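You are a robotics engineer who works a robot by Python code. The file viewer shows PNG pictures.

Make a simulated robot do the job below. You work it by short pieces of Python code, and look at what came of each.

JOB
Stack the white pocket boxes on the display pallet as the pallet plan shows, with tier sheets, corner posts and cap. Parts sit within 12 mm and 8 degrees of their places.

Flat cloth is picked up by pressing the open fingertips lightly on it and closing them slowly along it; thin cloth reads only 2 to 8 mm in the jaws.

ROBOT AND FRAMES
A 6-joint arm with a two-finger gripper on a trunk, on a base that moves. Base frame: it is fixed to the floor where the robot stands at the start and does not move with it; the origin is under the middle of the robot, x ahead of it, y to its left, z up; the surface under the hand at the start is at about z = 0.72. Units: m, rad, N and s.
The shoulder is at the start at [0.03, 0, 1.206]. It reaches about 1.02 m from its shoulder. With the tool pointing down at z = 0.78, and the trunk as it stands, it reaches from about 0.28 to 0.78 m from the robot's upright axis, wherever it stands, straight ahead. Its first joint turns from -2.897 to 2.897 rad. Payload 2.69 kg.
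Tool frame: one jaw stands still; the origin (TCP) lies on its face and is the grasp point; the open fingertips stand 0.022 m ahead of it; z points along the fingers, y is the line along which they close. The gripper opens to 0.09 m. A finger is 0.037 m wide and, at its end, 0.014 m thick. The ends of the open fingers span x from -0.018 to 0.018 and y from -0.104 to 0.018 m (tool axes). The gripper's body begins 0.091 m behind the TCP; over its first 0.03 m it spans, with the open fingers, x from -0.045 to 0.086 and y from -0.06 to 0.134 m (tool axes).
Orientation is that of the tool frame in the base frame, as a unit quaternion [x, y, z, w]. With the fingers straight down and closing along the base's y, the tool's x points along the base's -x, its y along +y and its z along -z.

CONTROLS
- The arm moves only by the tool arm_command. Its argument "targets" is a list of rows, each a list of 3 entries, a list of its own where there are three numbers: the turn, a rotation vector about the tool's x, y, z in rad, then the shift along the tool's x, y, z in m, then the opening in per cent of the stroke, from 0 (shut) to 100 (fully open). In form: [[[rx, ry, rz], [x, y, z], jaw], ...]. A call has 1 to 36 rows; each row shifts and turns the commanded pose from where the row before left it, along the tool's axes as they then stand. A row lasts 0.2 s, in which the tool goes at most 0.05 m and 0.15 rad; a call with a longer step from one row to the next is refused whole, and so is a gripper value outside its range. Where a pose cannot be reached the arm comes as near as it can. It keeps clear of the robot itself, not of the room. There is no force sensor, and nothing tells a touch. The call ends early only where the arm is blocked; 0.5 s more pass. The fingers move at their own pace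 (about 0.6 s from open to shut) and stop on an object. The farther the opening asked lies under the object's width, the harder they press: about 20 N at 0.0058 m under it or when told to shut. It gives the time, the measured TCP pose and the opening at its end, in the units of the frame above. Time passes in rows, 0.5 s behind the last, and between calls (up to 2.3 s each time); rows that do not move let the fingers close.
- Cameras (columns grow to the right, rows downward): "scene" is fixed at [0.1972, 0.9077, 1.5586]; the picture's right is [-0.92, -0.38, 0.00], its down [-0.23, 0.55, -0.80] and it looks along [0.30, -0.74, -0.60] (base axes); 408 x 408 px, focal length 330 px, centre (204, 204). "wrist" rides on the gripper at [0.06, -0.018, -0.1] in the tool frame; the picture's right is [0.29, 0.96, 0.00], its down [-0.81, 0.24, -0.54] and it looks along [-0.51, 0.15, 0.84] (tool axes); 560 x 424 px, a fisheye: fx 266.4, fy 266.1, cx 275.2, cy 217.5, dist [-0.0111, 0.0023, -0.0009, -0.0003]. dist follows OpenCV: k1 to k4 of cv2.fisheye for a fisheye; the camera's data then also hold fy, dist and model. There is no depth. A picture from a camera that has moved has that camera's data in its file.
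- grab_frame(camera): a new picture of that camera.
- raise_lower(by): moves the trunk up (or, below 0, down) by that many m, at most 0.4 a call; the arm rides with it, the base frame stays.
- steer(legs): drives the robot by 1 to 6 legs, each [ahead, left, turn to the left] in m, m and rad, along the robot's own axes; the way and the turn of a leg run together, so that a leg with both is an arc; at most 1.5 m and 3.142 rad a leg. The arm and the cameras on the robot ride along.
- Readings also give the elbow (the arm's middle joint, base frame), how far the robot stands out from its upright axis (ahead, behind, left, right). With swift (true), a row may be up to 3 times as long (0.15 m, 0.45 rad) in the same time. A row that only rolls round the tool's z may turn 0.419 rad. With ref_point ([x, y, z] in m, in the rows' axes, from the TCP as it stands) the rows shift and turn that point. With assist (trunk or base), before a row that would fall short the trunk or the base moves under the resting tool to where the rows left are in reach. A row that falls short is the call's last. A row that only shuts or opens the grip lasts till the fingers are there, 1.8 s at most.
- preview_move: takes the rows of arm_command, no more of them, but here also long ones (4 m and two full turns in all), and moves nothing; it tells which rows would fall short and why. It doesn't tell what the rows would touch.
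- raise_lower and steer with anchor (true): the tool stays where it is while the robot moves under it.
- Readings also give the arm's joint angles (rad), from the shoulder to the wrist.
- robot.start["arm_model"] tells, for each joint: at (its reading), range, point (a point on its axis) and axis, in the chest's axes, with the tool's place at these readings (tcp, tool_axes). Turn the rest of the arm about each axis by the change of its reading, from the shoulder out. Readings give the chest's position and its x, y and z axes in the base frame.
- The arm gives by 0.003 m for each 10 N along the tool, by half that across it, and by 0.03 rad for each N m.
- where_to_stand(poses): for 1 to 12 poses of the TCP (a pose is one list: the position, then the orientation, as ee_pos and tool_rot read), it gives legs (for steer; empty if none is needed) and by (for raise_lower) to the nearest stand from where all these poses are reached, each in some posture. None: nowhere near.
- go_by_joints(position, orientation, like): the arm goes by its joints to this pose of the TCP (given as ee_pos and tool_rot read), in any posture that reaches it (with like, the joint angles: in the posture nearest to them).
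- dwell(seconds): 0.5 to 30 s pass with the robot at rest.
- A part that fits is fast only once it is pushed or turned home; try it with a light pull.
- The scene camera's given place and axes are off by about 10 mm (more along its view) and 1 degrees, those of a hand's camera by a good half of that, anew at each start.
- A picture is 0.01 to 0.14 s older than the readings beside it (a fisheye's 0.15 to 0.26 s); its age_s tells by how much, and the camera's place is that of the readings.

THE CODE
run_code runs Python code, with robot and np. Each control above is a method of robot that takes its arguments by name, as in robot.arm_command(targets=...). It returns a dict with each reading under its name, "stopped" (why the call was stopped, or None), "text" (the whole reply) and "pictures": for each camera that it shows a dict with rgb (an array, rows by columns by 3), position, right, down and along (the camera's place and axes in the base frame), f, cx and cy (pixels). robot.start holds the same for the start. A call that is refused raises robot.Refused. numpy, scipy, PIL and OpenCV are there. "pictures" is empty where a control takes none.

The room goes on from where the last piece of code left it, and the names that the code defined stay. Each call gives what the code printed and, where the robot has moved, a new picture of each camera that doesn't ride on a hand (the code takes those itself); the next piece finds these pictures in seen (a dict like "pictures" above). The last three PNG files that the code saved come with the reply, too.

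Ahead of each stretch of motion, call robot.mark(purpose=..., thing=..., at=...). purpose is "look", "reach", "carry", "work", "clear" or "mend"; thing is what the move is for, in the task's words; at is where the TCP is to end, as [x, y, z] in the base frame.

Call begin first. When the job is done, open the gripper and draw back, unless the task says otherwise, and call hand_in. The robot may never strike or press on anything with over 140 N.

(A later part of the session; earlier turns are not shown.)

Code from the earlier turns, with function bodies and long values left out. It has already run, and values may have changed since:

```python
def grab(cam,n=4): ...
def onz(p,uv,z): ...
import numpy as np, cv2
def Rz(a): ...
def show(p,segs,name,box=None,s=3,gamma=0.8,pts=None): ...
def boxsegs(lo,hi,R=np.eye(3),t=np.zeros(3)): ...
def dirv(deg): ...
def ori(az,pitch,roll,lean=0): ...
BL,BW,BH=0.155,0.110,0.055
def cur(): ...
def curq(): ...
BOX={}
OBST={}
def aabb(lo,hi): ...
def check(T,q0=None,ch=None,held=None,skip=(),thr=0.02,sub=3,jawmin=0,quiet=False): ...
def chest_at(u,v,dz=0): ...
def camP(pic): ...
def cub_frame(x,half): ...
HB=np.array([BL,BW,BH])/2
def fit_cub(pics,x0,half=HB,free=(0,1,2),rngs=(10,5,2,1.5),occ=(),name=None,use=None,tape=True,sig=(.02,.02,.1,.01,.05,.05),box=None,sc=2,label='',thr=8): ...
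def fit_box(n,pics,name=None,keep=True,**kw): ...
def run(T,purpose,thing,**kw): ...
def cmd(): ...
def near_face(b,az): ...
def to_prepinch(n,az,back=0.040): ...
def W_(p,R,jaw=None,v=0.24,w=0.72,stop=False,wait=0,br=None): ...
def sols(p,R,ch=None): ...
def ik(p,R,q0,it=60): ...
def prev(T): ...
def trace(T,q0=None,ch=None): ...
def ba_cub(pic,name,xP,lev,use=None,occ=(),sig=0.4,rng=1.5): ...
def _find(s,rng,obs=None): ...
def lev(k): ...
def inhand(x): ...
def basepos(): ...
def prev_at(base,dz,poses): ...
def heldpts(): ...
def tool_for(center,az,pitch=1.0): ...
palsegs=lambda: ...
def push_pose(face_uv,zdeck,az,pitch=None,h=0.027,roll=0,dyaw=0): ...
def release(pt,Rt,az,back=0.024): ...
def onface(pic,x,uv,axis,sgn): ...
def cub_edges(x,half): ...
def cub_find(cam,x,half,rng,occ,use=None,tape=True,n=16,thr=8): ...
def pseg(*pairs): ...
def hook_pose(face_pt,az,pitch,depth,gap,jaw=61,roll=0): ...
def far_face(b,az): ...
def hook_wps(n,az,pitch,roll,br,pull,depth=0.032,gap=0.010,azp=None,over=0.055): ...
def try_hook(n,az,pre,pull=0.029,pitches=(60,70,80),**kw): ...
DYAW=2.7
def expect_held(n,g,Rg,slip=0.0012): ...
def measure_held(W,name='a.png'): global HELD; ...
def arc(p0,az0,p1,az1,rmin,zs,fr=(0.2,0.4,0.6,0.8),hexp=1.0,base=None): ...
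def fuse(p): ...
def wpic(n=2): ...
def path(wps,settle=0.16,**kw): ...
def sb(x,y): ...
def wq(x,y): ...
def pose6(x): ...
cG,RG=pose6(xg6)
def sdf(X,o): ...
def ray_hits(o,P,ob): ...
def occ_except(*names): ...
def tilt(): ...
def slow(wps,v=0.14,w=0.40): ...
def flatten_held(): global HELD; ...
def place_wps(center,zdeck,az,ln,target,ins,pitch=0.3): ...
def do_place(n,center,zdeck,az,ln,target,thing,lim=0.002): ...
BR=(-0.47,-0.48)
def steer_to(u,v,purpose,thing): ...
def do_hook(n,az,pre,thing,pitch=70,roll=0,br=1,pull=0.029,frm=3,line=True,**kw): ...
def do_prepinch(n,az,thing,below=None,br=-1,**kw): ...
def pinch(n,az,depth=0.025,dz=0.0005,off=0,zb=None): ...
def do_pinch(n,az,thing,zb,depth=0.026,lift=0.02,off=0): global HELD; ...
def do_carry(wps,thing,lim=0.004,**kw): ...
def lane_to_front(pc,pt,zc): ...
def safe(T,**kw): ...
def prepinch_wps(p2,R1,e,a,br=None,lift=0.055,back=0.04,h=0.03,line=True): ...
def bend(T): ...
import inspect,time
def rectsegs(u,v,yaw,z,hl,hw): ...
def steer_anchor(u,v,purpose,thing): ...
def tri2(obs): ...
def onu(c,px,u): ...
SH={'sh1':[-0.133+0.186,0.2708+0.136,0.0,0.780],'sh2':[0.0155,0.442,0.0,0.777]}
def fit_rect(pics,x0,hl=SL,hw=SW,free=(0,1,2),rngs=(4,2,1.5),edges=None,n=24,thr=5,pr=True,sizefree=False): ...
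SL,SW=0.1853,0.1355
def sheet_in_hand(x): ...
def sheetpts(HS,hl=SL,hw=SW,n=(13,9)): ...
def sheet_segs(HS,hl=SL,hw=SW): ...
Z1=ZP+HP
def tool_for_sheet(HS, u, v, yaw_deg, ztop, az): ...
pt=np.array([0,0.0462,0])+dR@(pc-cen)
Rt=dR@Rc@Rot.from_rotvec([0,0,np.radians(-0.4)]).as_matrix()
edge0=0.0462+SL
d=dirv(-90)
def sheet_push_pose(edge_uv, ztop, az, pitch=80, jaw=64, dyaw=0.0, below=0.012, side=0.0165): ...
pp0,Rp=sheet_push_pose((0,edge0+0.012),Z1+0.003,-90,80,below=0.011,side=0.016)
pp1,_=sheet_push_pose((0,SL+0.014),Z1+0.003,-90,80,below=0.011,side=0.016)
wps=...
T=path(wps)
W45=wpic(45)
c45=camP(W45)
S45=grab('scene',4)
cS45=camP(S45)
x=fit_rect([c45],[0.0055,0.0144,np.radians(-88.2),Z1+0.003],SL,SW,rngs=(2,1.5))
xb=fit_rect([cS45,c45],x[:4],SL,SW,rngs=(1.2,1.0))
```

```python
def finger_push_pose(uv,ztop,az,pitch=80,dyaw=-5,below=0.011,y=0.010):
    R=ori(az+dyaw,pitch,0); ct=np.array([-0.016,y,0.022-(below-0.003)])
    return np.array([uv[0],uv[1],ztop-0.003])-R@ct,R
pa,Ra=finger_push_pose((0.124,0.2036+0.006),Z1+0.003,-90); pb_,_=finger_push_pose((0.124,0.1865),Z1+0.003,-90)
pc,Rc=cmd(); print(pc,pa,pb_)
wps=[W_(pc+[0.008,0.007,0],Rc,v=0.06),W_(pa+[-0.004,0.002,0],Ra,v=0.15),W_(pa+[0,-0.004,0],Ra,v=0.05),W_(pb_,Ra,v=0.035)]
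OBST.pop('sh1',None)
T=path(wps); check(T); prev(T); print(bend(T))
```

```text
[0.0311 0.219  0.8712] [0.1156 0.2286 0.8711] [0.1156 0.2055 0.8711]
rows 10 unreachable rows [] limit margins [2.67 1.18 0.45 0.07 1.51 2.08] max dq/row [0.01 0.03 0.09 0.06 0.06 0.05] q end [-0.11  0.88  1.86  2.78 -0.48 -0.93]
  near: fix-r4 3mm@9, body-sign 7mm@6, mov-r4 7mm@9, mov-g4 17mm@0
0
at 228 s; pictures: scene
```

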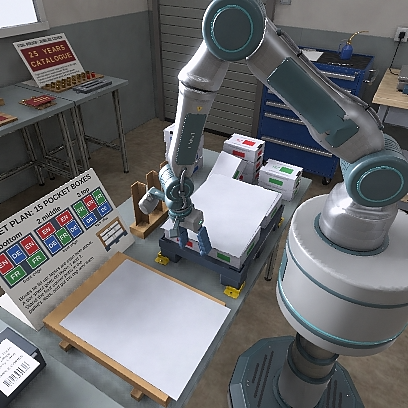

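```python
pa,Ra=finger_push_pose((0.124,0.2036+0.006),Z1+0.003,-90,78); pb_,_=finger_push_pose((0.124,0.187),Z1+0.003,-90,78)
wps=[W_(pc+[0.008,0.007,0],Rc,v=0.06),W_(pa+[-0.004,0.002,0],Ra,v=0.15),W_(pa+[0,-0.004,0],Ra,v=0.05),W_(pb_,Ra,v=0.035)]
T=path(wps); check(T); prev(T)
r=run(T,'work','tier sheet')
W46=wpic(46); c46=camP(W46); S46=grab('scene',4); cS46=camP(S46)
x=fit_rect([c46],[0.001,0.002,np.radians(-89.8),Z1+0.003],SL,SW,rngs=(6,3,2))
show(cS46,rectsegs(*x),'a.png',box=(150,165,300,275),s=8)
show(c46,rectsegs(*x)+palsegs(),'b.png',s=2)
```

```text
rows 10 unreachable rows [] limit margins [2.67 1.17 0.45 0.11 1.48 2.14] max dq/row [0.01 0.03 0.09 0.05 0.07 0.03] q end [-0.12  0.88  1.85  2.73 -0.51 -0.87]
  near: fix-r4 3mm@9, body-sign 6mm@6, mov-r4 8mm@9, mov-g4 17mm@0
at [0.1159 0.2062 0.8715] err mm [ 0.3 -0.1  1.1] rot err deg [ 0.42 -0.41  0.31] width 0.0573 t 230.4
rect u 0.0037 v 0.0021 yaw -89.89 z 0.8631 half 0.1853 0.1355 | n 59 inl 35 med 0.28 [(0, 12), (1, 20), (2, 14), (3, 13)]
at 230 s; pictures: scene, a.png, b.png
```

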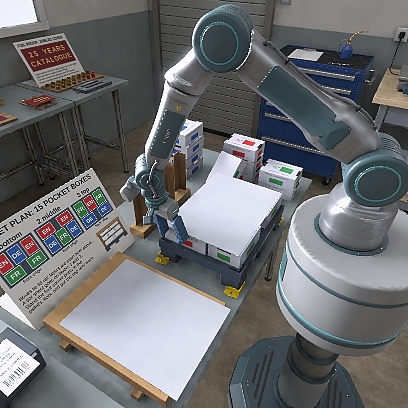

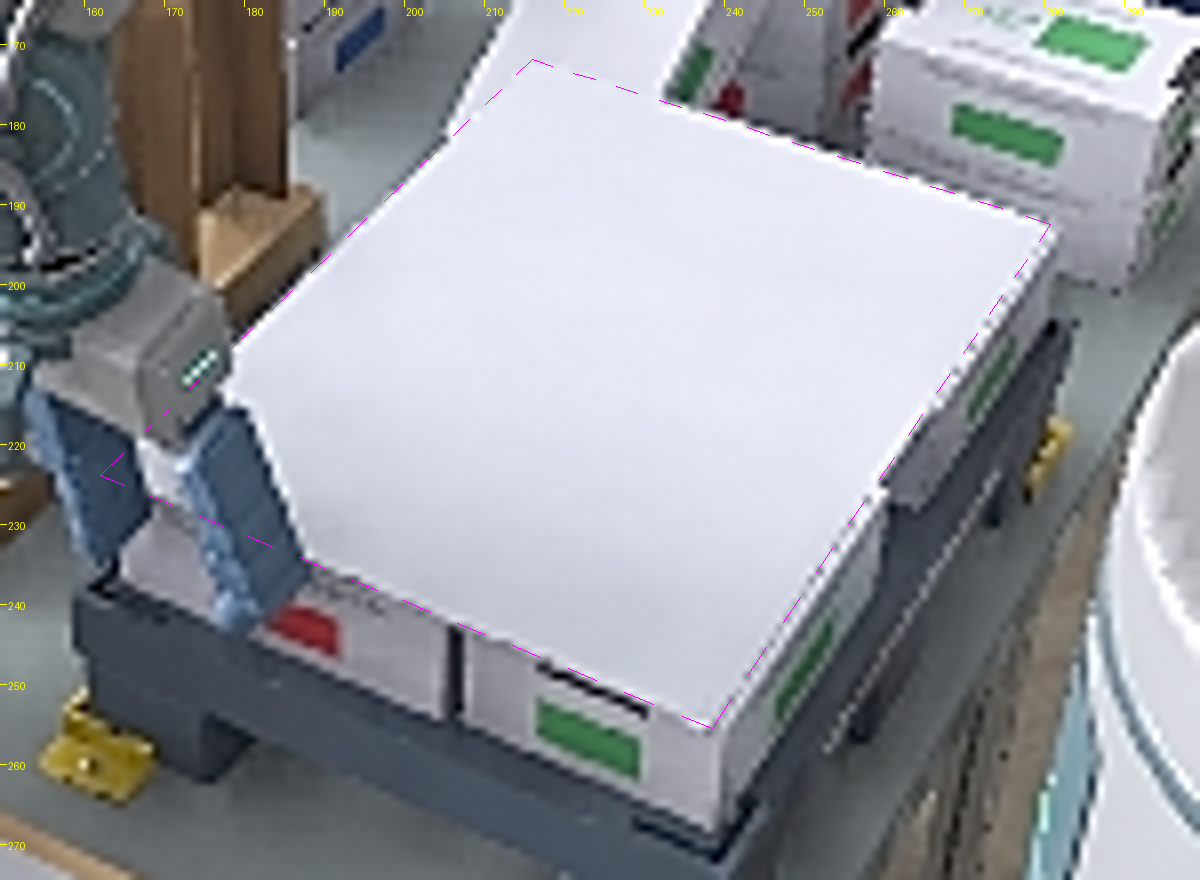

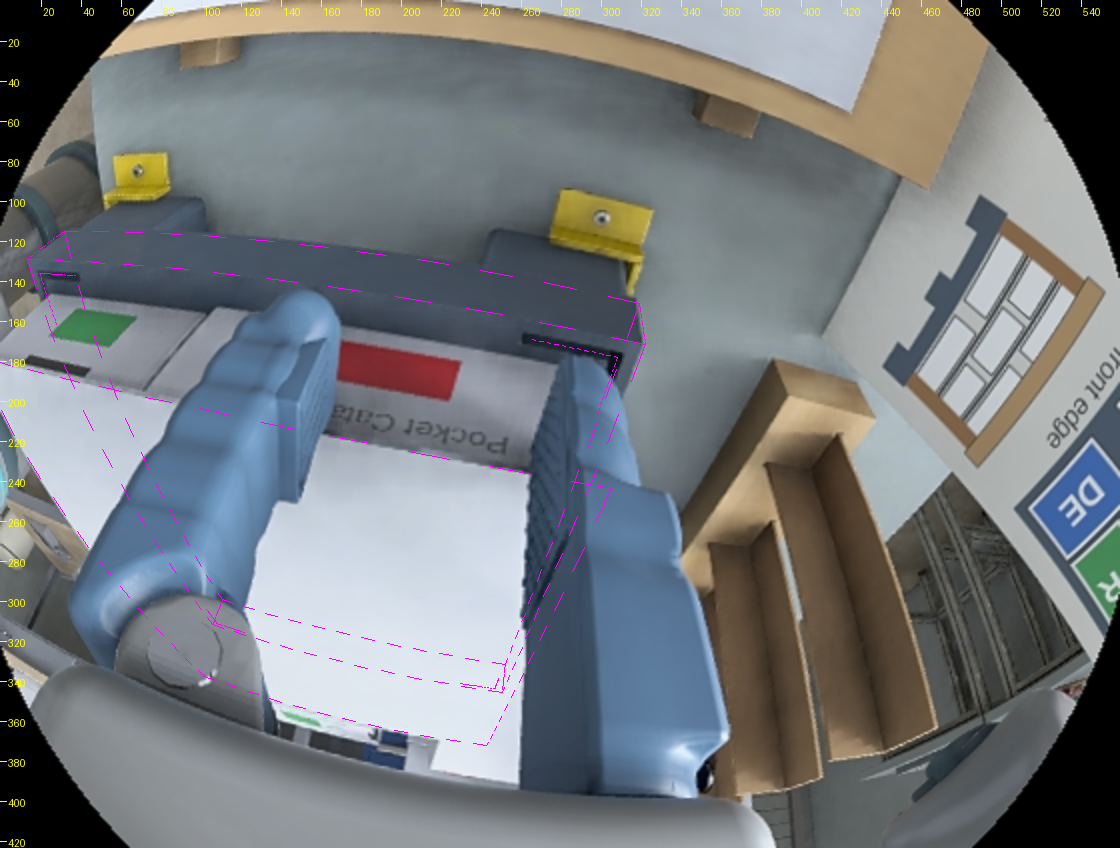

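```python
xs=fit_rect([cS46],[0.001,0.001,np.radians(-90),Z1+0.003],SL,SW,rngs=(1.5,1.0))
xs2=fit_rect([cS46],[0.001,0.001,np.radians(-90),Z1+0.003],SL,SW,rngs=(1.5,1.0),edges=[(1,2)])
xb=fit_rect([cS46,c46],xs[:4],SL,SW,rngs=(2,1.2))
for A,B in rectsegs(*xb): print(A)
for px in [(261.5,222.5),(264,218.5)]: print(onz(cS46,px,Z1+0.0015))
show(cS46,rectsegs(*xb),'a.png',box=(225,180,295,265),s=12)
```

```text
rect u 0.0038 v 0.0015 yaw -90.42 z 0.8631 half 0.1853 0.1355 | n 73 inl 65 med 0.17 [(0, 7), (1, 24), (2, 21), (3, 21)]
rect u 0.0041 v 0.0003 yaw -90.15 z 0.8631 half 0.1853 0.1355 | n 45 inl 43 med 0.10 [(1, 24), (2, 21)]
rect u 0.0037 v 0.0021 yaw -89.92 z 0.8631 half 0.1853 0.1355 | n 129 inl 106 med 0.26 [(0, 4), (1, 24), (2, 19), (3, 22), (0, 10), (1, 19), (2, 15), (3, 16)]
[-0.1321  0.1872  0.8631]
[-0.1315 -0.1834  0.8631]
[ 0.1395 -0.183   0.8631]
[0.1389 0.1876 0.8631]
[-0.1336  0.0118  0.8616]
[-0.133  -0.0118  0.8616]
at 230 s; pictures: a.png
```

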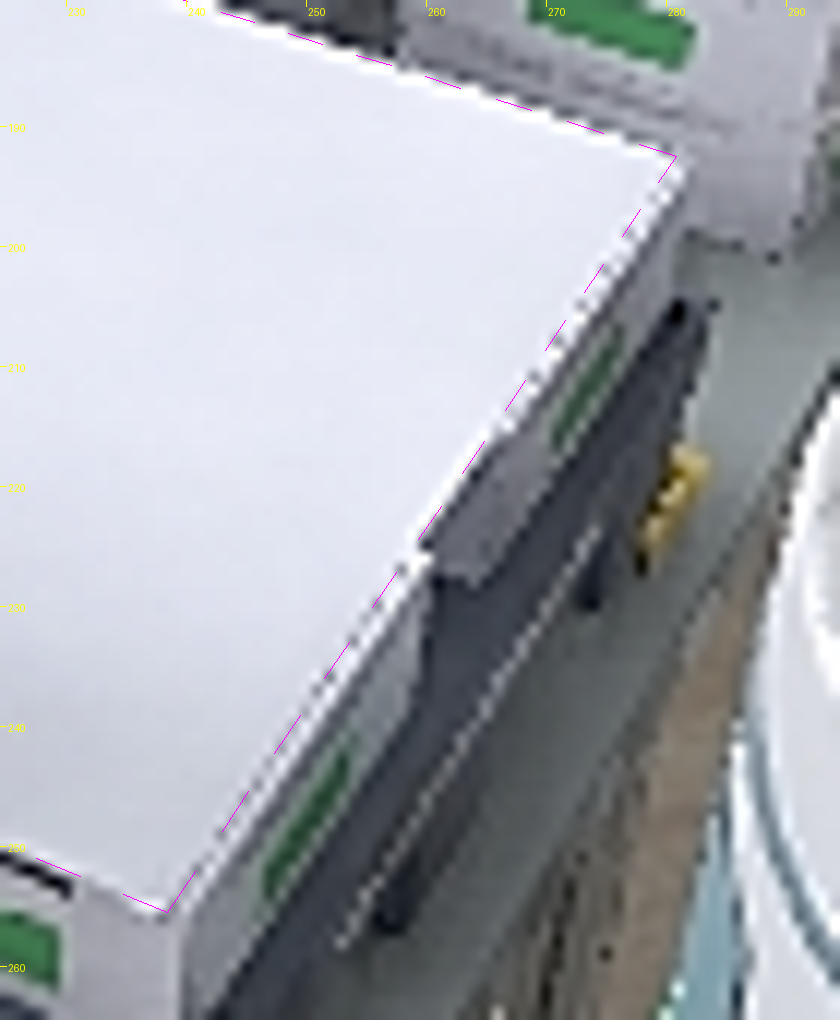

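```python
SH['sh1']=[0.0038,0.001,-np.pi/2,Z1+0.003]
OBST['shA']=aabb([0.0038-SW,0.001-SL,Z1],[0.0038+SW,0.001+SL,Z1+0.003])
for nm in ['lib14','lib15','lib21','lib20']:
    print('-----',nm); print(globals()[nm] if isinstance(globals()[nm],str) else type(globals()[nm]))
```

```text
safe (T, frm=0, to=999, lim=0.004, **kw)
----- lib14

----- lib15

----- lib21

----- lib20

at 230 s; pictures: none, as the robot has not moved
```

```python
def obsegs(o):
    c,R,h=o
    R=Rz(R) if np.isscalar(R) else R
    return boxsegs(-h,h,R,c)
def allsegs(names=None):
    s=[]
    for n,b in BOX.items():
        if names is None or n in names: s+=cub_edges(np.r_[b,0,0],HB)[:12]
    return s
show(cS46,allsegs(['r1','r2','r3','g1','g2','b1','b2','b3','b4'])+boxsegs(-HB,HB,RG,cG),'a.png',box=(160,110,310,210),s=8)
Pg=np.array([cG+RG@(HB*np.array([a,b,c])) for a in (-1,1) for b in (-1,1) for c in (-1,1)]); print(Pg)
print(BR)
chR=chest_at(*BR,0)
h,p2,R1=hook_wps('r3',90,60,0,-1,0.029,depth=0.028)
for w in h: print(w['p'],[np.round(q,2).tolist() for q in sols(w['p'],w['R'],chR)])
print(curq())
```

```text
[[ 0.0922 -0.3176  0.8731]
 [ 0.0822 -0.3576  0.8368]
 [ 0.1992 -0.343   0.8716]
 [ 0.1892 -0.3831  0.8353]
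 [ 0.1143 -0.2176  0.7568]
 [ 0.1042 -0.2577  0.7205]
 [ 0.2213 -0.2431  0.7552]
 [ 0.2112 -0.2831  0.7189]]
(-0.47, -0.48)
[ 0.1076 -0.359   0.9466] [[0.13, 0.82, 1.78, 0.84, 0.74, -2.28], [0.13, 0.82, 1.79, -2.3, -0.73, 0.87]]
[ 0.1076 -0.359   0.8916] [[0.13, 0.93, 1.76, 0.92, 0.68, -2.37], [0.13, 0.93, 1.76, -2.22, -0.68, 0.77]]
[ 0.1076 -0.367   0.8916] [[0.15, 0.93, 1.76, 0.91, 0.69, -2.38], [0.15, 0.93, 1.76, -2.23, -0.69, 0.76]]
[ 0.1076 -0.398   0.8926] [[0.2, 0.93, 1.75, 0.87, 0.71, -2.4], [0.2, 0.93, 1.75, -2.27, -0.71, 0.74]]
[-0.126  0.873  1.868  2.726 -0.494 -0.86 ]
at 230 s; pictures: a.png
```

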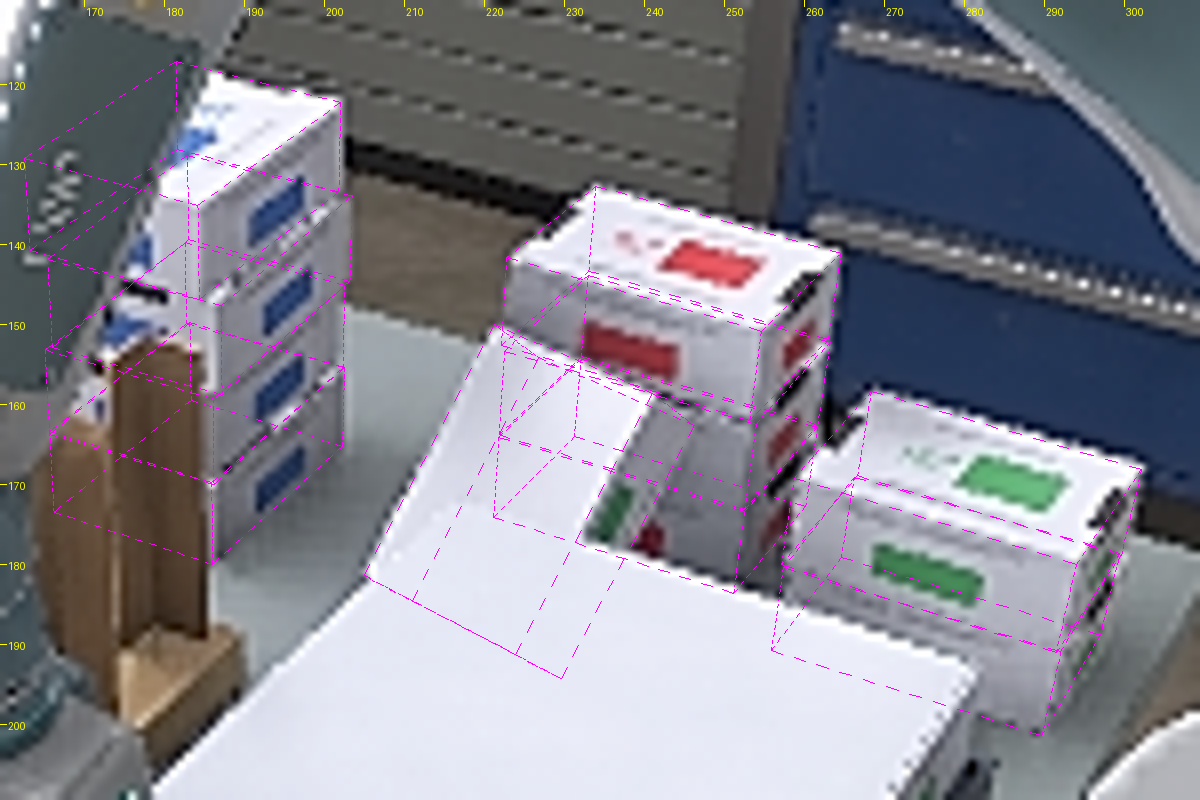

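```python
pc,Rc=cmd(); d=dirv(-90)
wps=[W_(pc+[0,0.008,0.004],Rc,v=0.08),W_(pc+[0,0.012,0.05],ori(-88,68,0),61),W_([0.135,0.20,0.985],ori(-50,52,0)),W_([0.15,0.19,1.01],ori(-15,48,0))]
T=path(wps); check(T,frm=2); print(prev(T)); print(bend(T))
dB=np.r_[np.array(BR)-basepos(),0]
p3=np.array([0.15,0.19,1.01])+dB; print(p3)
h,p2,R1=hook_wps('r3',90,60,0,None,0.029,depth=0.022,gap=0.008)
q3=[q for q in sols(p3,ori(-15,48,0),chR) if q[4]<0][0]
pre=[W_(p3+[0.004,0.02,-0.01],ori(35,50,0))]
T2=path(pre+h,start=(p3,ori(-15,48,0)),ch=chR,q0=q3)
check(T2,q0=q3,ch=chR,skip=('r3',))
```

```text
rows 14 unreachable rows [] limit margins [2.58 1.18 0.28 0.13 1.32 2.14] max dq/row [0.05 0.04 0.06 0.25 0.08 0.09] q end [-0.14  0.55  2.28  0.81 -0.49 -0.34]
  near: body-sign 12mm@3
every row is in reach
0
[ 0.0974 -0.4095  1.01  ]
rows 22 unreachable rows [] limit margins [2.65 1.14 0.26 0.58 1.29 2.14] max dq/row [0.05 0.05 0.07 0.3  0.06 0.13] q end [ 0.21  0.92  1.75 -2.28 -0.72  0.75]
  near: mov-lean 15mm@16
at 230 s; pictures: scene
```

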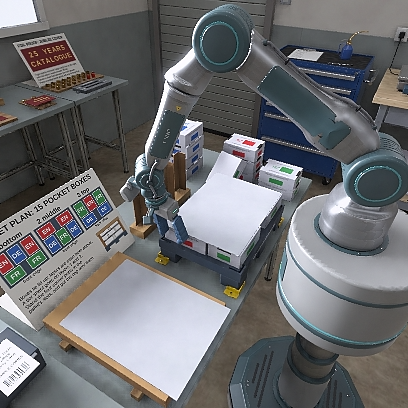

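```python
r=run(T,'clear','tier sheet')
r=steer_to(*BR,'reach','red EN pocket box')
print(cur()[0],curq())
pc,Rc=cmd()
pre=[W_(pc+[0.005,0.025,-0.01],ori(35,50,0))]
T=path(pre+h); check(T,skip=('r3',)); print(prev(T))
time.sleep(0.3)
W47=wpic(47); c47=camP(W47); S47=grab('scene',4); cS47=camP(S47)
show(c47,allsegs(['r1','r2','r3','g1','g2','b1','b2','b3','b4'])+boxsegs(-HB,HB,RG,cG),'a.png',s=2)
xs=fit_rect([cS47],SH['sh1'],SL,SW,rngs=(1.5,1.0))
```

```text
at [0.15   0.1898 1.0096] err mm [-0.  -0.2 -0.4] rot err deg [ 0.12 -0.12  0.46] width 0.0544 t 233.4
time: 236.9
ee_pos: [0.5035, -0.3804, 1.0098]
tool_rot: [0.173, 0.917, -0.065, 0.354]
width: 0.0544
joint angles: [-0.145, 0.545, 0.0, 2.29, 0.791, -0.492, -0.319]
elbow: [0.2042, -0.3491, 1.5342]
trunk travel left (down, up): [-0.275, 0.265]
robot x, y, heading: [-0.0701, -0.3889, 0.011]
stands out: [0.601, 0.27, 0.27, 0.27]
chest position: [-0.0659, -0.3844, 1.207]
chest axes: [[0.9999, 0.0107, -0.0028], [-0.0107, 0.9999, -0.0006], [0.0028, 0.0006, 1.0]]
base [-0.4694 -0.4883  0.    ]
[ 0.0988 -0.4098  1.0098] [-0.145  0.545  2.29   0.791 -0.492 -0.319]
rows 22 unreachable rows [] limit margins [2.65 1.14 0.26 0.59 1.29 2.15] max dq/row [0.05 0.05 0.07 0.29 0.06 0.13] q end [ 0.21  0.92  1.76 -2.27 -0.71  0.75]
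  near: mov-lean 15mm@16
every row is in reach
rect u 0.0036 v 0.0016 yaw -90.42 z 0.8631 half 0.1853 0.1355 | n 83 inl 79 med 0.14 [(0, 13), (1, 24), (2, 22), (3, 24)]
at 237 s; pictures: scene, a.png
```

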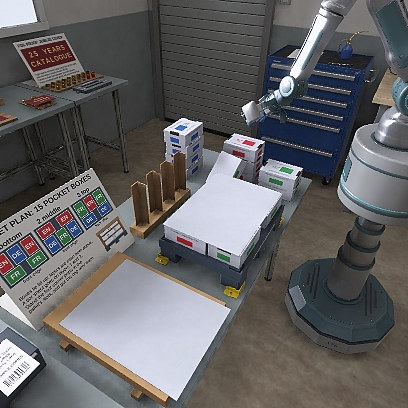

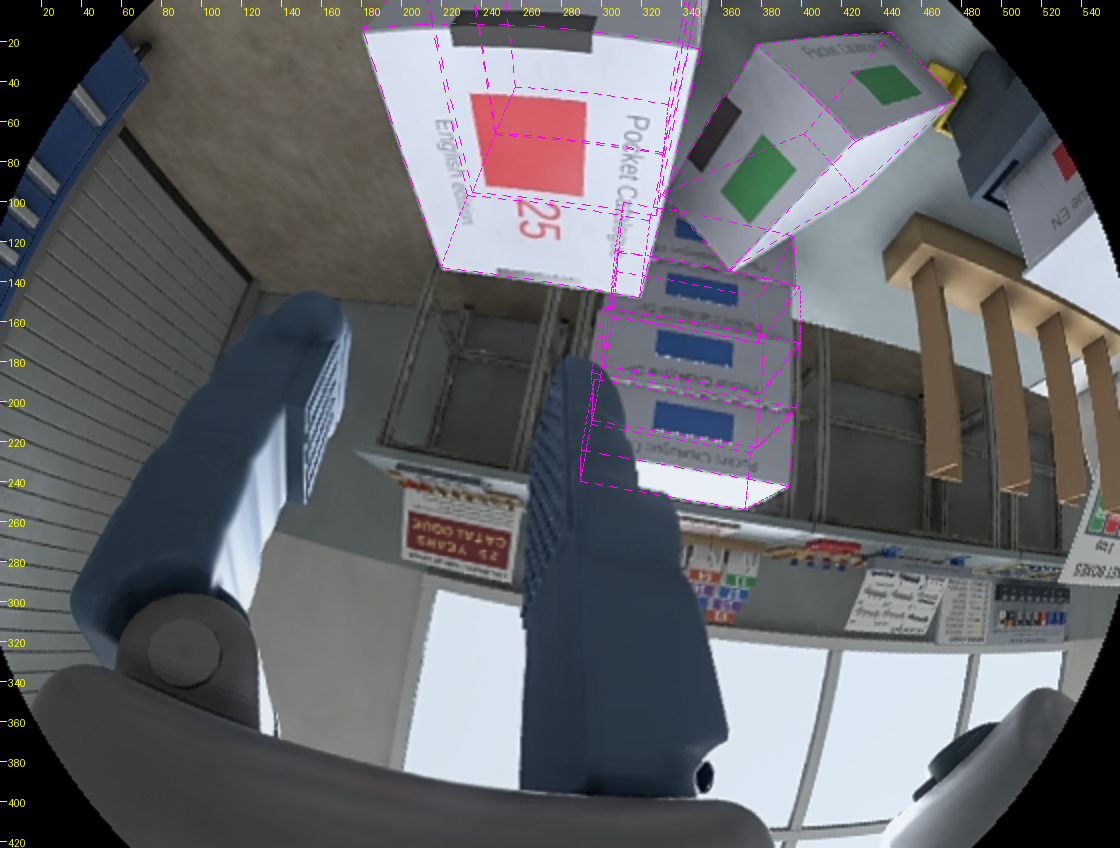

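```python
W48=do_hook('r3',90,pre,'red EN pocket box',pitch=60,roll=0,br=None,pull=0.034,frm=0,depth=0.022,gap=0.008)
S48=grab('scene',4); cS48=camP(S48)
show(cS48,allsegs(['r1','r2','r3'])+boxsegs(-HB,HB,RG,cG),'b.png',box=(190,110,290,200),s=9)
```

```text
rows 18 unreachable rows [] limit margins [2.7  1.14 0.26 0.59 1.29 2.15] max dq/row [0.05 0.05 0.07 0.29 0.06 0.13] q end [ 0.14  0.92  1.77 -2.22 -0.68  0.77]
  near: fix-r3 4mm@17, mov-r3 6mm@17, mov-lean 11mm@17, fix-lean 19mm@17
Traceback (most recent call last):
  File "code126", line 2, in <module>
    W48=do_hook('r3',90,pre,'red EN pocket box',pitch=60,roll=0,br=None,pull=0.034,frm=0,depth=0.022,gap=0.008)
  File "code68", line 9, in do_hook
    T0=path(pre+h[:2]); safe(T0,frm=frm)
                        ~~~~^^^^^^^^^^^^
  File "code83", line 6, in safe
    _safe(T,**kw); m=bend(T)
    ~~~~~^^^^^^^^
RuntimeError: plan refused by my own check
at 237 s; pictures: scene
```

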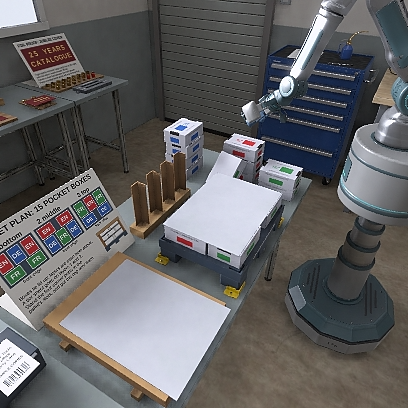

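```python
W48=do_hook('r3',90,pre,'red EN pocket box',pitch=60,roll=0,br=None,pull=0.033,frm=0,depth=0.022,gap=0.0105)
S48=grab('scene',4); cS48=camP(S48)
show(cS48,allsegs(['r1','r2','r3'])+boxsegs(-HB,HB,RG,cG),'b.png',box=(190,110,290,200),s=9)
```

```text
rows 18 unreachable rows [] limit margins [2.7  1.14 0.26 0.6  1.29 2.14] max dq/row [0.05 0.05 0.07 0.29 0.06 0.13] q end [ 0.14  0.92  1.77 -2.22 -0.68  0.77]
  near: fix-r3 6mm@17, mov-r3 7mm@17, mov-lean 11mm@17, fix-lean 18mm@17
rows 22 unreachable rows [] limit margins [2.65 1.14 0.26 0.59 1.29 2.14] max dq/row [0.05 0.05 0.07 0.3  0.06 0.14] q end [ 0.22  0.92  1.76 -2.27 -0.71  0.74]
  near: mov-lean 15mm@16
at [ 0.1088 -0.4041  0.8986] err mm [1.2 0.9 0.8] rot err deg [ 0.32 -0.36  0.62] width 0.0544 t 241.5
r3 u 0.1384 v -0.4709 yaw 1.10 z 0.8336 tilt 0.00 0.00 | n 20 inl 20 med 0.08 sd [0.0001 0.0002 0.0023 0.0001]
at 242 s; pictures: scene, a.png, b.png
```

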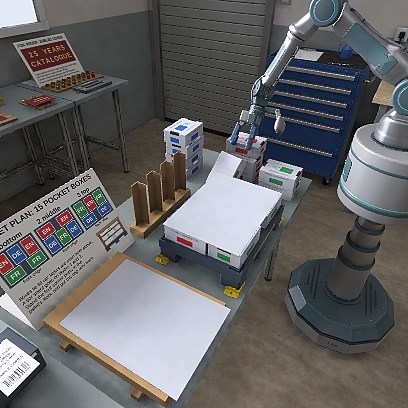

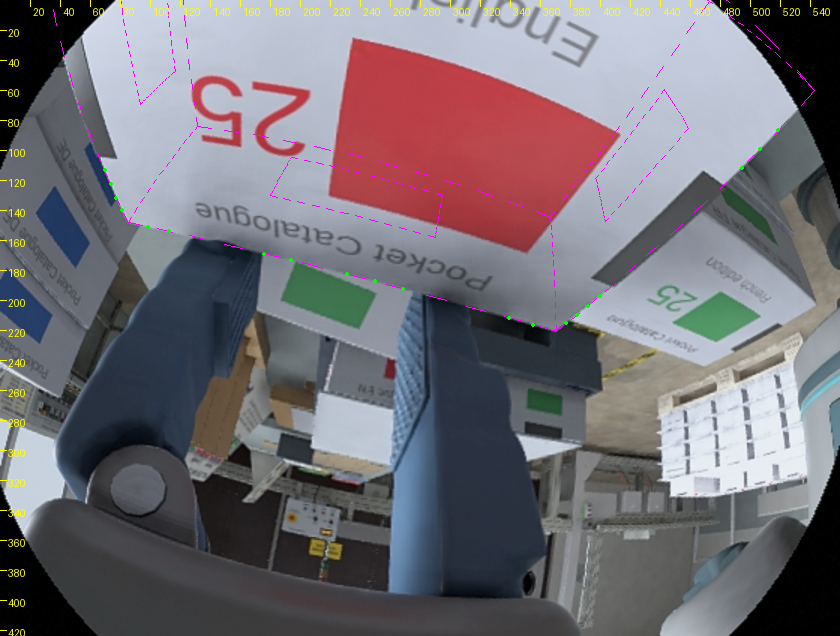

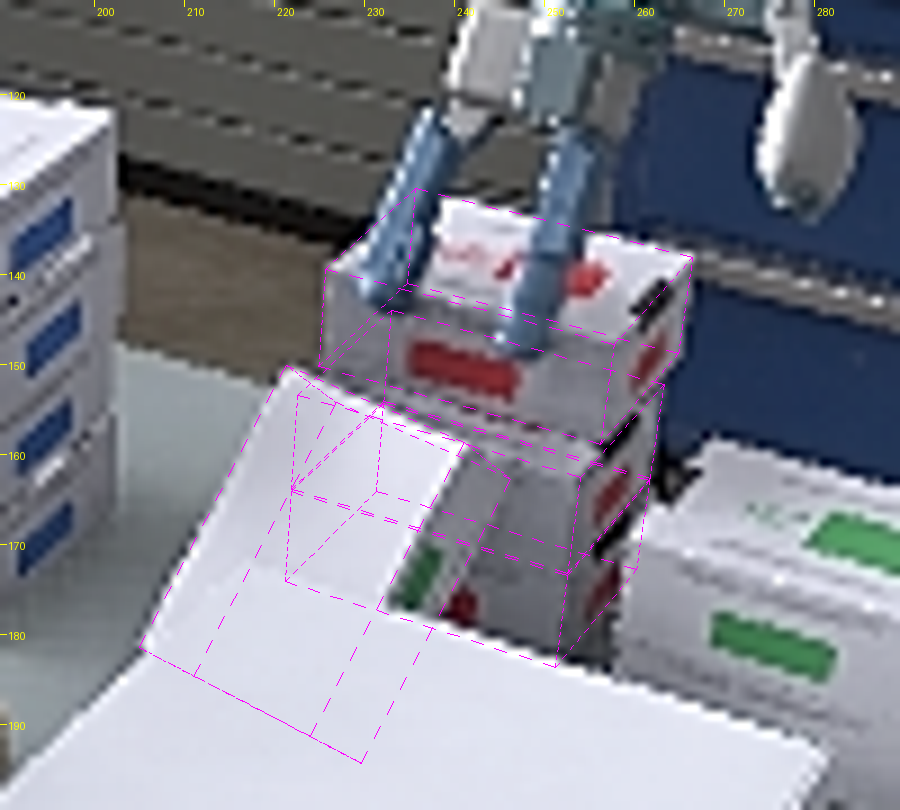

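```python
W49,x=do_prepinch('r3',90,'red EN pocket box',below='r2',br=None,back=0.03)
```

```text
rows 19 unreachable rows [] limit margins [2.23 0.49 0.79 0.39 0.13 0.85] max dq/row [0.06 0.09 0.11 0.06 0.12 0.11] q end [ 0.63  1.57  0.93 -1.99 -1.87  2.15]
  near: fix-r3 9mm@18
at [ 0.1409 -0.5568  0.8929] err mm [ 0.9 -0.9 -1.1] rot err deg [ 0.25 -0.06  0.49] width 0.0716 t 246.5
r3 u 0.1370 v -0.4703 yaw 1.10 z 0.8348 tilt 0.00 0.00 | n 84 inl 65 med 0.18 sd [0.0001 0.0002 0.0001]
r2 u 0.1338 v -0.4338 yaw 0.09 z 0.7779 tilt 0.00 0.00 | n 50 inl 42 med 0.20 sd [0.0001 0.0004 0.0002]
overhang 0.03646860304080857
at 246 s; pictures: scene, b.png
```

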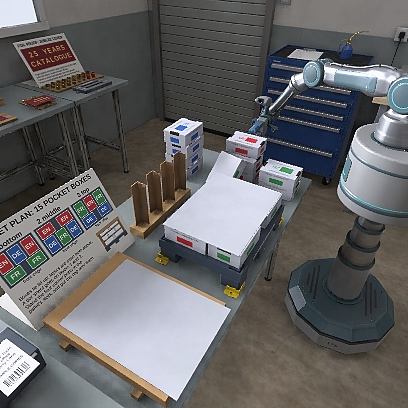

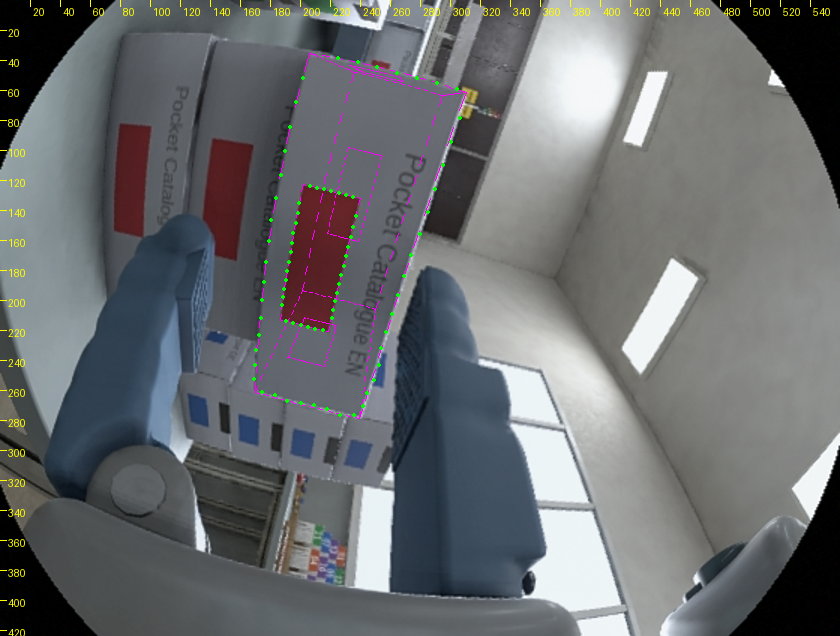

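```python
W50=do_pinch('r3',90,'red EN pocket box',zb=x[3],depth=0.028,lift=0.03)
ins=flatten_held(); print(ins)
```

```text
rows 16 unreachable rows [] limit margins [2.23 0.5  0.9  0.87 0.14 0.85] max dq/row [0.02 0.02 0.03 0.01 0.02 0.02] q end [ 0.58  1.45  1.12 -1.97 -1.82  2.09]
  near: mov-r2 9mm@6
at [ 0.1376 -0.5189  0.9199] err mm [-0.3  0.4 -0.4] rot err deg [-0.05 -0.49  0.57] width 0.0586 t 251.1
held u 0.1372 v -0.4706 yaw 1.49 z 0.8638 tilt -0.45 -0.19 | n 76 inl 72 med 0.16 sd [0.0001 0.0001 0.0015 0.0004 0.008  0.0012]
in hand [-0.0007 -0.0289  0.0487] was [ 0.    -0.028  0.049]
tilt (np.float64(0.3808072073226551), np.float64(-0.2325365990809497)) width 0.0586
0.028267742364816426
at 251 s; pictures: scene, a.png
```

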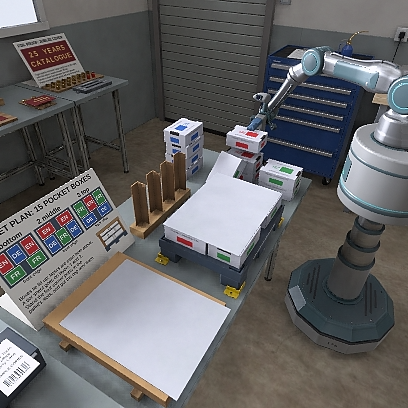

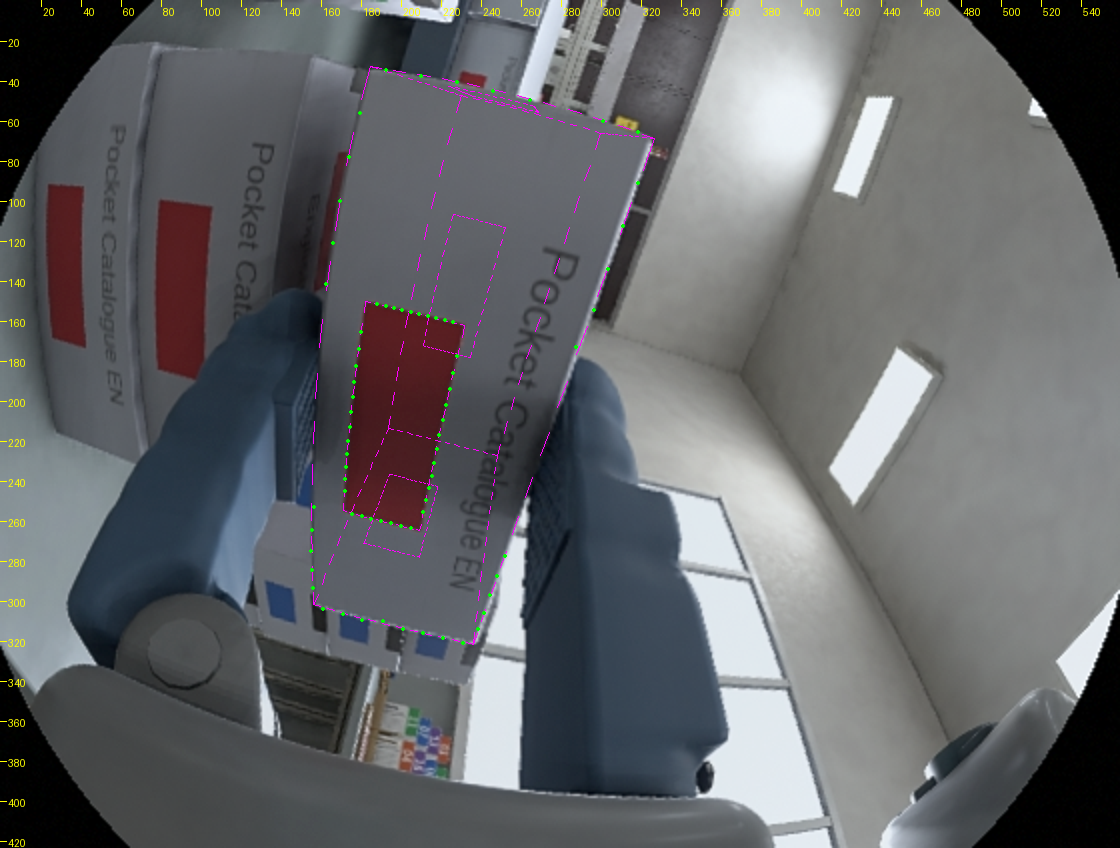

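```python
Z2=Z1+0.003
def plen(T): return float(np.linalg.norm(np.diff(np.array(T[0]),axis=0),axis=1).sum())
def try_carry(wps,v=0.2,w=0.5,**kw):
    T=path(slow([dict(x) for x in wps],v,w),sm=0.5); q,bad,mg,wd=check(T,held=heldpts(),jawmin=64,quiet=True)
    print('rows',len(T[0])-1,'len %.2f'%plen(T),'bad',len(bad),'margin %.2f'%mg.min(),'bend %.2f'%bend(T),[(k,round(v[0]*1000)) for k,v in wd.items() if v[0]<0.02])
    return T
OVH=ins+0.005
cen=(-0.1365-OVH+BW/2,0.1055)
pt,Rt=tool_for([cen[0],cen[1],Z2+0.0003],0,0.3); print(pt)
pc,Rc=cmd()
L=lambda az:ori(az,0,90)
end=[W_(pt+[0.012,-0.008,0.05],L(3)),W_(pt+[0,0,0.012],Rt)]
A=[W_(pc+[-0.005,0.01,0.05],L(90)),W_([0.05,-0.29,1.0],L(77)),W_([0.05,-0.12,1.0],L(55)),W_([0.02,-0.01,1.0],L(33)),W_([-0.07,0.07,0.99],L(14))]+end
try_carry(A)
B=[W_(pc+[-0.005,0.01,0.05],L(90)),W_([0.06,-0.29,1.0],L(76)),W_([0.02,-0.10,1.0],L(52)),W_([-0.06,0.03,1.0],L(24))]+end
try_carry(B)
C=[W_(pc+[-0.005,0.01,0.05],L(90)),W_([0.07,-0.30,0.99],L(72)),W_([0.02,-0.11,0.99],L(44)),W_([-0.06,0.03,0.99],L(19))]+end
try_carry(C)
D=[W_(pc+[-0.005,0.01,0.05],L(90)),W_([0.07,-0.28,0.99],L(80)),W_([0.03,-0.07,0.99],L(58)),W_([-0.05,0.05,0.99],L(28))]+end
try_carry(D);
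```

```text
[-0.1634  0.1061  0.9196]
rows 26 len 0.80 bad 0 margin 0.19 bend 1.64 [(('mov', 'r2'), 19), (('mov', 'shA'), 10), (('mov', 'g4'), 7), (('held', 'shA'), 12), (('held', 'g4'), 15)]
rows 25 len 0.77 bad 0 margin 0.19 bend 1.70 [(('mov', 'r2'), 19), (('mov', 'shA'), 10), (('mov', 'g4'), 7), (('held', 'shA'), 12), (('held', 'g4'), 15)]
rows 24 len 0.76 bad 0 margin 0.19 bend 1.75 [(('mov', 'r2'), 19), (('mov', 'shA'), 10), (('mov', 'g4'), 7), (('held', 'shA'), 12), (('held', 'g4'), 15)]
rows 27 len 0.78 bad 0 margin 0.19 bend 1.64 [(('mov', 'r2'), 19), (('mov', 'shA'), 10), (('mov', 'g4'), 7), (('held', 'shA'), 12), (('held', 'g4'), 15)]
at 251 s; pictures: none, as the robot has not moved
```

```python
W51=do_carry(D,'red EN pocket box',v=0.2,w=0.5)
```

```text
rows 27 unreachable rows [] limit margins [1.49 0.62 0.43 0.89 0.19 0.92] max dq/row [0.13 0.08 0.13 0.22 0.05 0.08] q end [-1.38  1.34  1.4   1.51 -1.54  1.17]
  near: mov-g4 7mm@26, mov-shA 10mm@25, held-shA 12mm@26, held-g4 15mm@26, mov-r2 19mm@0
at [-0.1682  0.1067  0.9321] err mm [-4.8  0.6  0.5] rot err deg [ 0.51 -0.1   0.49] width 0.0586 t 257.1
held u -0.1194 v 0.1067 yaw -89.42 z 0.8748 tilt -1.10 0.34 | n 72 inl 55 med 0.25 sd [0.0002 0.0001 0.0018 0.0006 0.0114 0.0016]
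in hand [-0.0008 -0.0294  0.0493] was [-0.0007 -0.0285  0.0487]
tilt (np.float64(0.9342135481440229), np.float64(0.1809097376884449)) width 0.0586
at 257 s; pictures: scene, b.png
```

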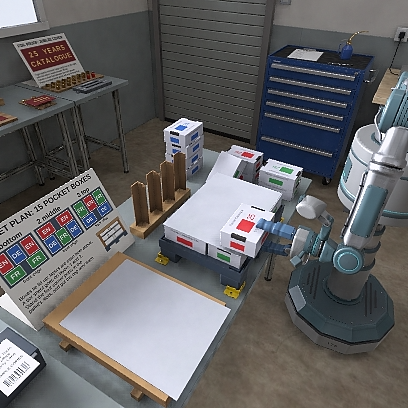

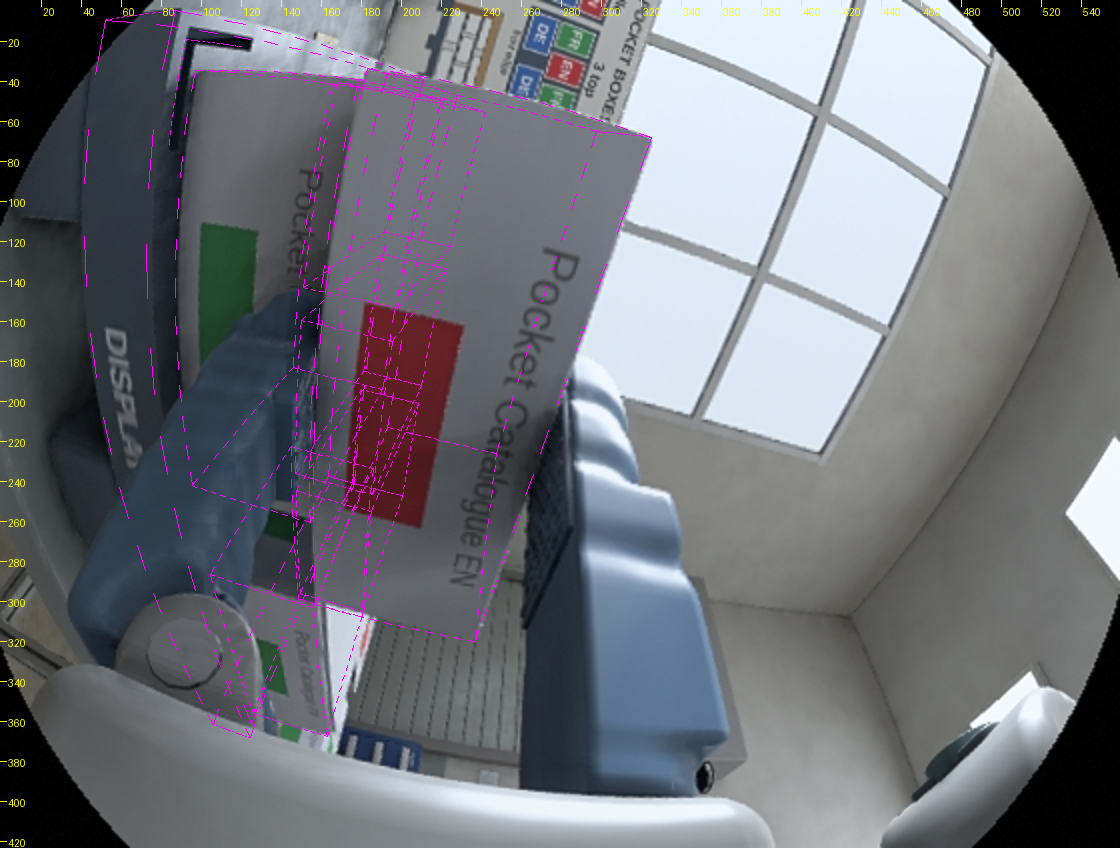

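```python
ins=flatten_held(); OVH=ins+0.005; cen=(-0.1365-OVH+BW/2,0.1055)
W52,S52=do_place('r3',cen,Z2,0,BW,(-0.045,0.1055),'red EN pocket box')
cS52=camP(S52)
xs=fit_rect([cS52],SH['sh1'],SL,SW,rngs=(2.5,1.5,1.0))
show(cS52,rectsegs(*SH['sh1'],SL,SW)+allsegs(['r3']),'b.png',box=(150,165,300,275),s=8)
```

```text
rows 27 unreachable rows [] limit margins [1.42 0.71 0.93 0.72 0.45 1.81] max dq/row [0.03 0.05 0.04 0.11 0.08 0.23] q end [-1.27  1.02  1.52  2.14 -0.73 -0.97]
  near: mov-g4 6mm@2, mov-shA 13mm@2
rows 27 unreachable rows [] limit margins [1.42 0.71 0.93 0.72 0.45 1.81] max dq/row [0.03 0.05 0.04 0.11 0.08 0.23] q end [-1.27  1.02  1.52  2.14 -0.73 -0.97]
  near: mov-r3 8mm@26, fix-r3 11mm@26
rows 32 unreachable rows [] limit margins [1.42 0.71 0.93 0.72 0.45 1.81] max dq/row [0.04 0.05 0.04 0.11 0.08 0.23] q end [-1.15  1.05  1.45  2.13 -0.69 -1.08]
  near: fix-shA 10mm@29, mov-shA 10mm@29, fix-g4 13mm@29, mov-g4 13mm@29
at [-0.1275  0.1356  0.901 ] err mm [-1.2  1.3  1.5] rot err deg [-0.03 -0.06  0.22] width 0.0549 t 263.8
r3 u -0.0481 v 0.1078 yaw 90.69 z 0.8653 tilt -0.38 -0.22 | n 53 inl 44 med 0.22 sd [0.0004 0.0003 0.0142 0.0001 0.0018 0.0055]
rect u 0.0044 v 0.0011 yaw -90.25 z 0.8631 half 0.1853 0.1355 | n 85 inl 76 med 0.14 [(0, 17), (1, 24), (2, 23), (3, 21)]
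at 264 s; pictures: scene, a.png, b.png
```

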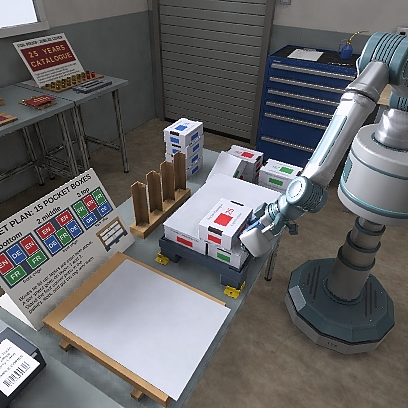

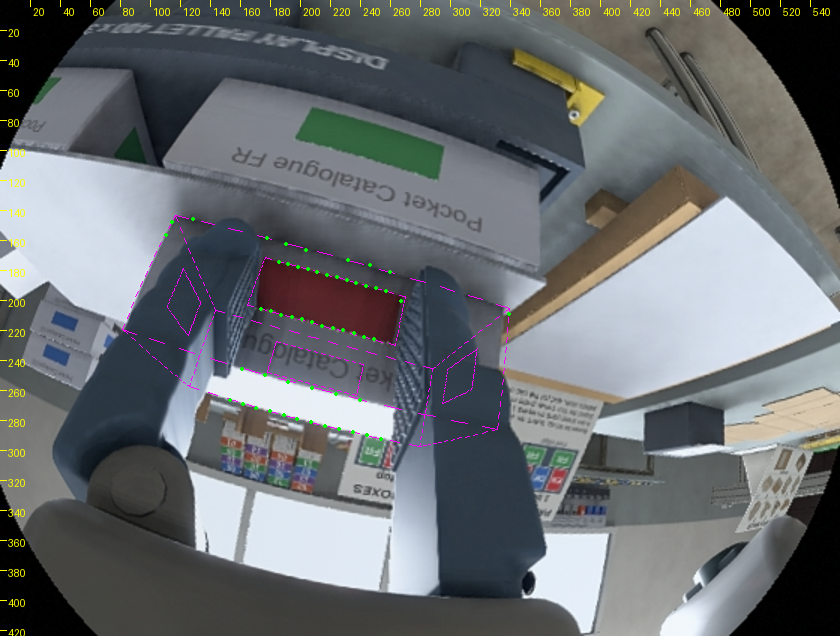

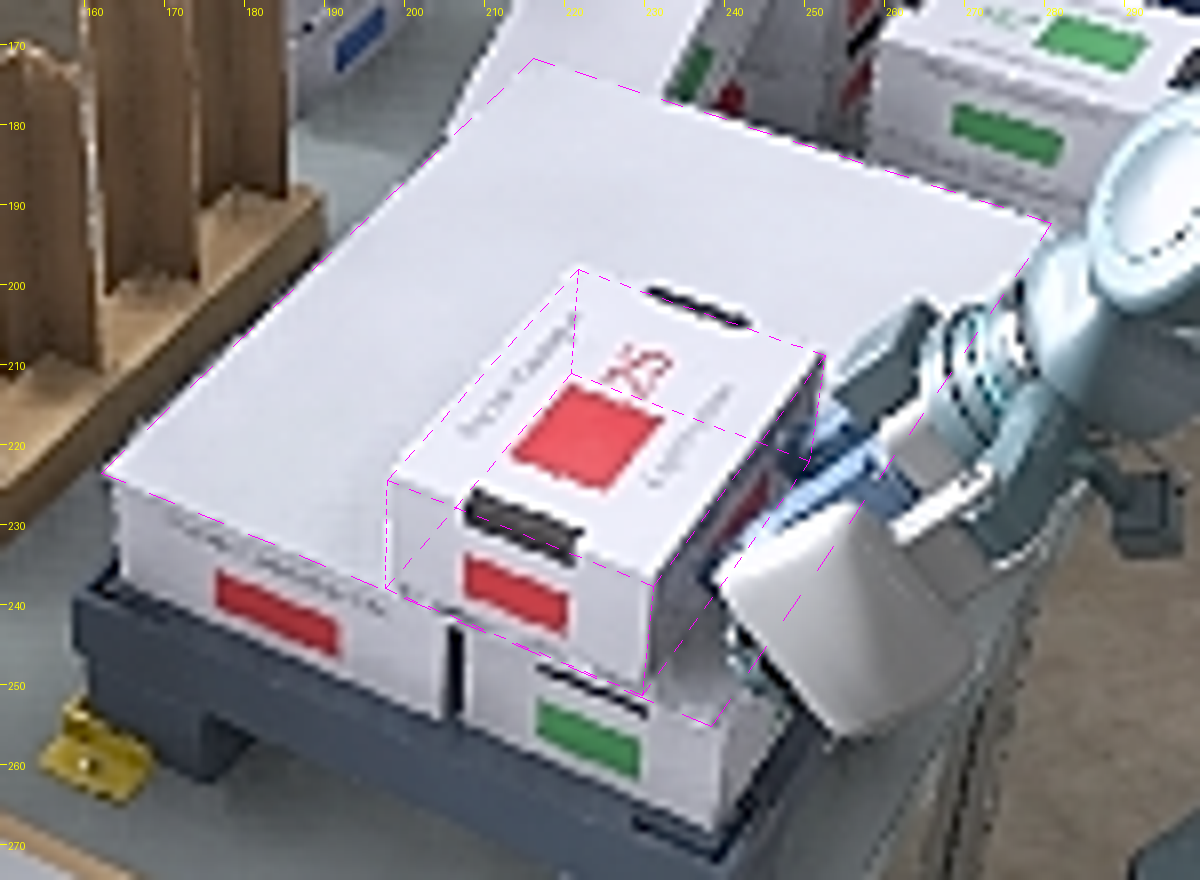

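```python
b0=list(BOX['r3']); xsn=fit_box('r3',[S52],None,keep=False,free=(0,1,2),rngs=(2,1.5))
def push_on(n,now,target,zdeck,az,ln,thing,dyaw=None,lim=0.002):
    """fingers are on the box's face; push on from box centre 'now' to 'target'"""
    pc,Rc=cmd(); dlt=np.r_[np.array(target)-np.array(now),0]; d=dirv(az)
    _,Rn=push_pose(np.zeros(3),zdeck,az,dyaw=DYAW if dyaw is None else dyaw)
    ct=np.array([0,-0.03,0.022]); p2=pc+Rc@ct+dlt-Rn@ct; p2[2]=push_pose(np.zeros(3),zdeck,az,dyaw=DYAW)[0][2]
    dist=dlt@d; w=[]
    if dist>0.05: w+=[W_(pc+(p2-pc)*0.012/dist,Rc,v=0.06),W_(p2-d*0.015,Rn,v=0.12)]
    w+=[W_(p2,Rn,v=0.05)]
    T=path(w); safe(T,skip=(n,),lim=lim); run(T,'carry',thing); BOX[n][:2]=list(target); W=wpic(3); S=grab('scene',3)
    x=fit_box(n,[W],'a.png',keep=False,free=(0,1,2,3,4,5),rngs=(8,5,3,1.5),sc=1.5); BOX[n][:2]=list(x[:2])
    fit_box(n,[S],None,keep=False,free=(0,1,2),rngs=(2,1.5)); return W,S
W53,S53=push_on('r3',(-0.048,0.1075),(0.084,0.1055),Z2,0,BW,'red EN pocket box',dyaw=3.0)
cS53=camP(S53)
xs=fit_rect([cS53],SH['sh1'],SL,SW,rngs=(2.5,1.5,1.0))
show(cS53,rectsegs(*xs)+allsegs(['r3']),'b.png',box=(150,165,300,275),s=8)
```

```text
r3 u -0.0460 v 0.1036 yaw 90.07 z 0.8631 tilt 0.00 0.00 | n 97 inl 83 med 0.19 sd [0.0003 0.0005 0.0041]
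rows 10 unreachable rows [] limit margins [1.71 0.91 1.13 0.66 1.31 1.63] max dq/row [0.03 0.02 0.04 0.02 0.01 0.05] q end [-0.96  1.15  1.22  2.21 -0.66 -1.37]
  near: fix-shA 10mm@7, mov-shA 10mm@7, fix-r4 13mm@7, fix-g4 13mm@5, mov-g4 13mm@5, mov-r4 14mm@9, mov-b5 17mm@8
at [0.0051 0.1343 0.9012] err mm [0.8 0.5 1.7] rot err deg [ 0.01 -0.42  0.28] width 0.0549 t 265.9
r3 u 0.0844 v 0.1057 yaw 93.08 z 0.8659 tilt -0.40 -0.69 | n 49 inl 45 med 0.22 sd [0.0004 0.0003 0.0089 0.0002 0.0022 0.0042]
r3 u 0.0878 v 0.1011 yaw 90.10 z 0.8631 tilt 0.00 0.00 | n 91 inl 80 med 0.15 sd [0.0003 0.0005 0.0053]
rect u -0.0020 v 0.0016 yaw -90.15 z 0.8631 half 0.1853 0.1355 | n 64 inl 60 med 0.19 [(0, 20), (1, 16), (2, 10), (3, 18)]
at 266 s; pictures: scene, a.png, b.png
```

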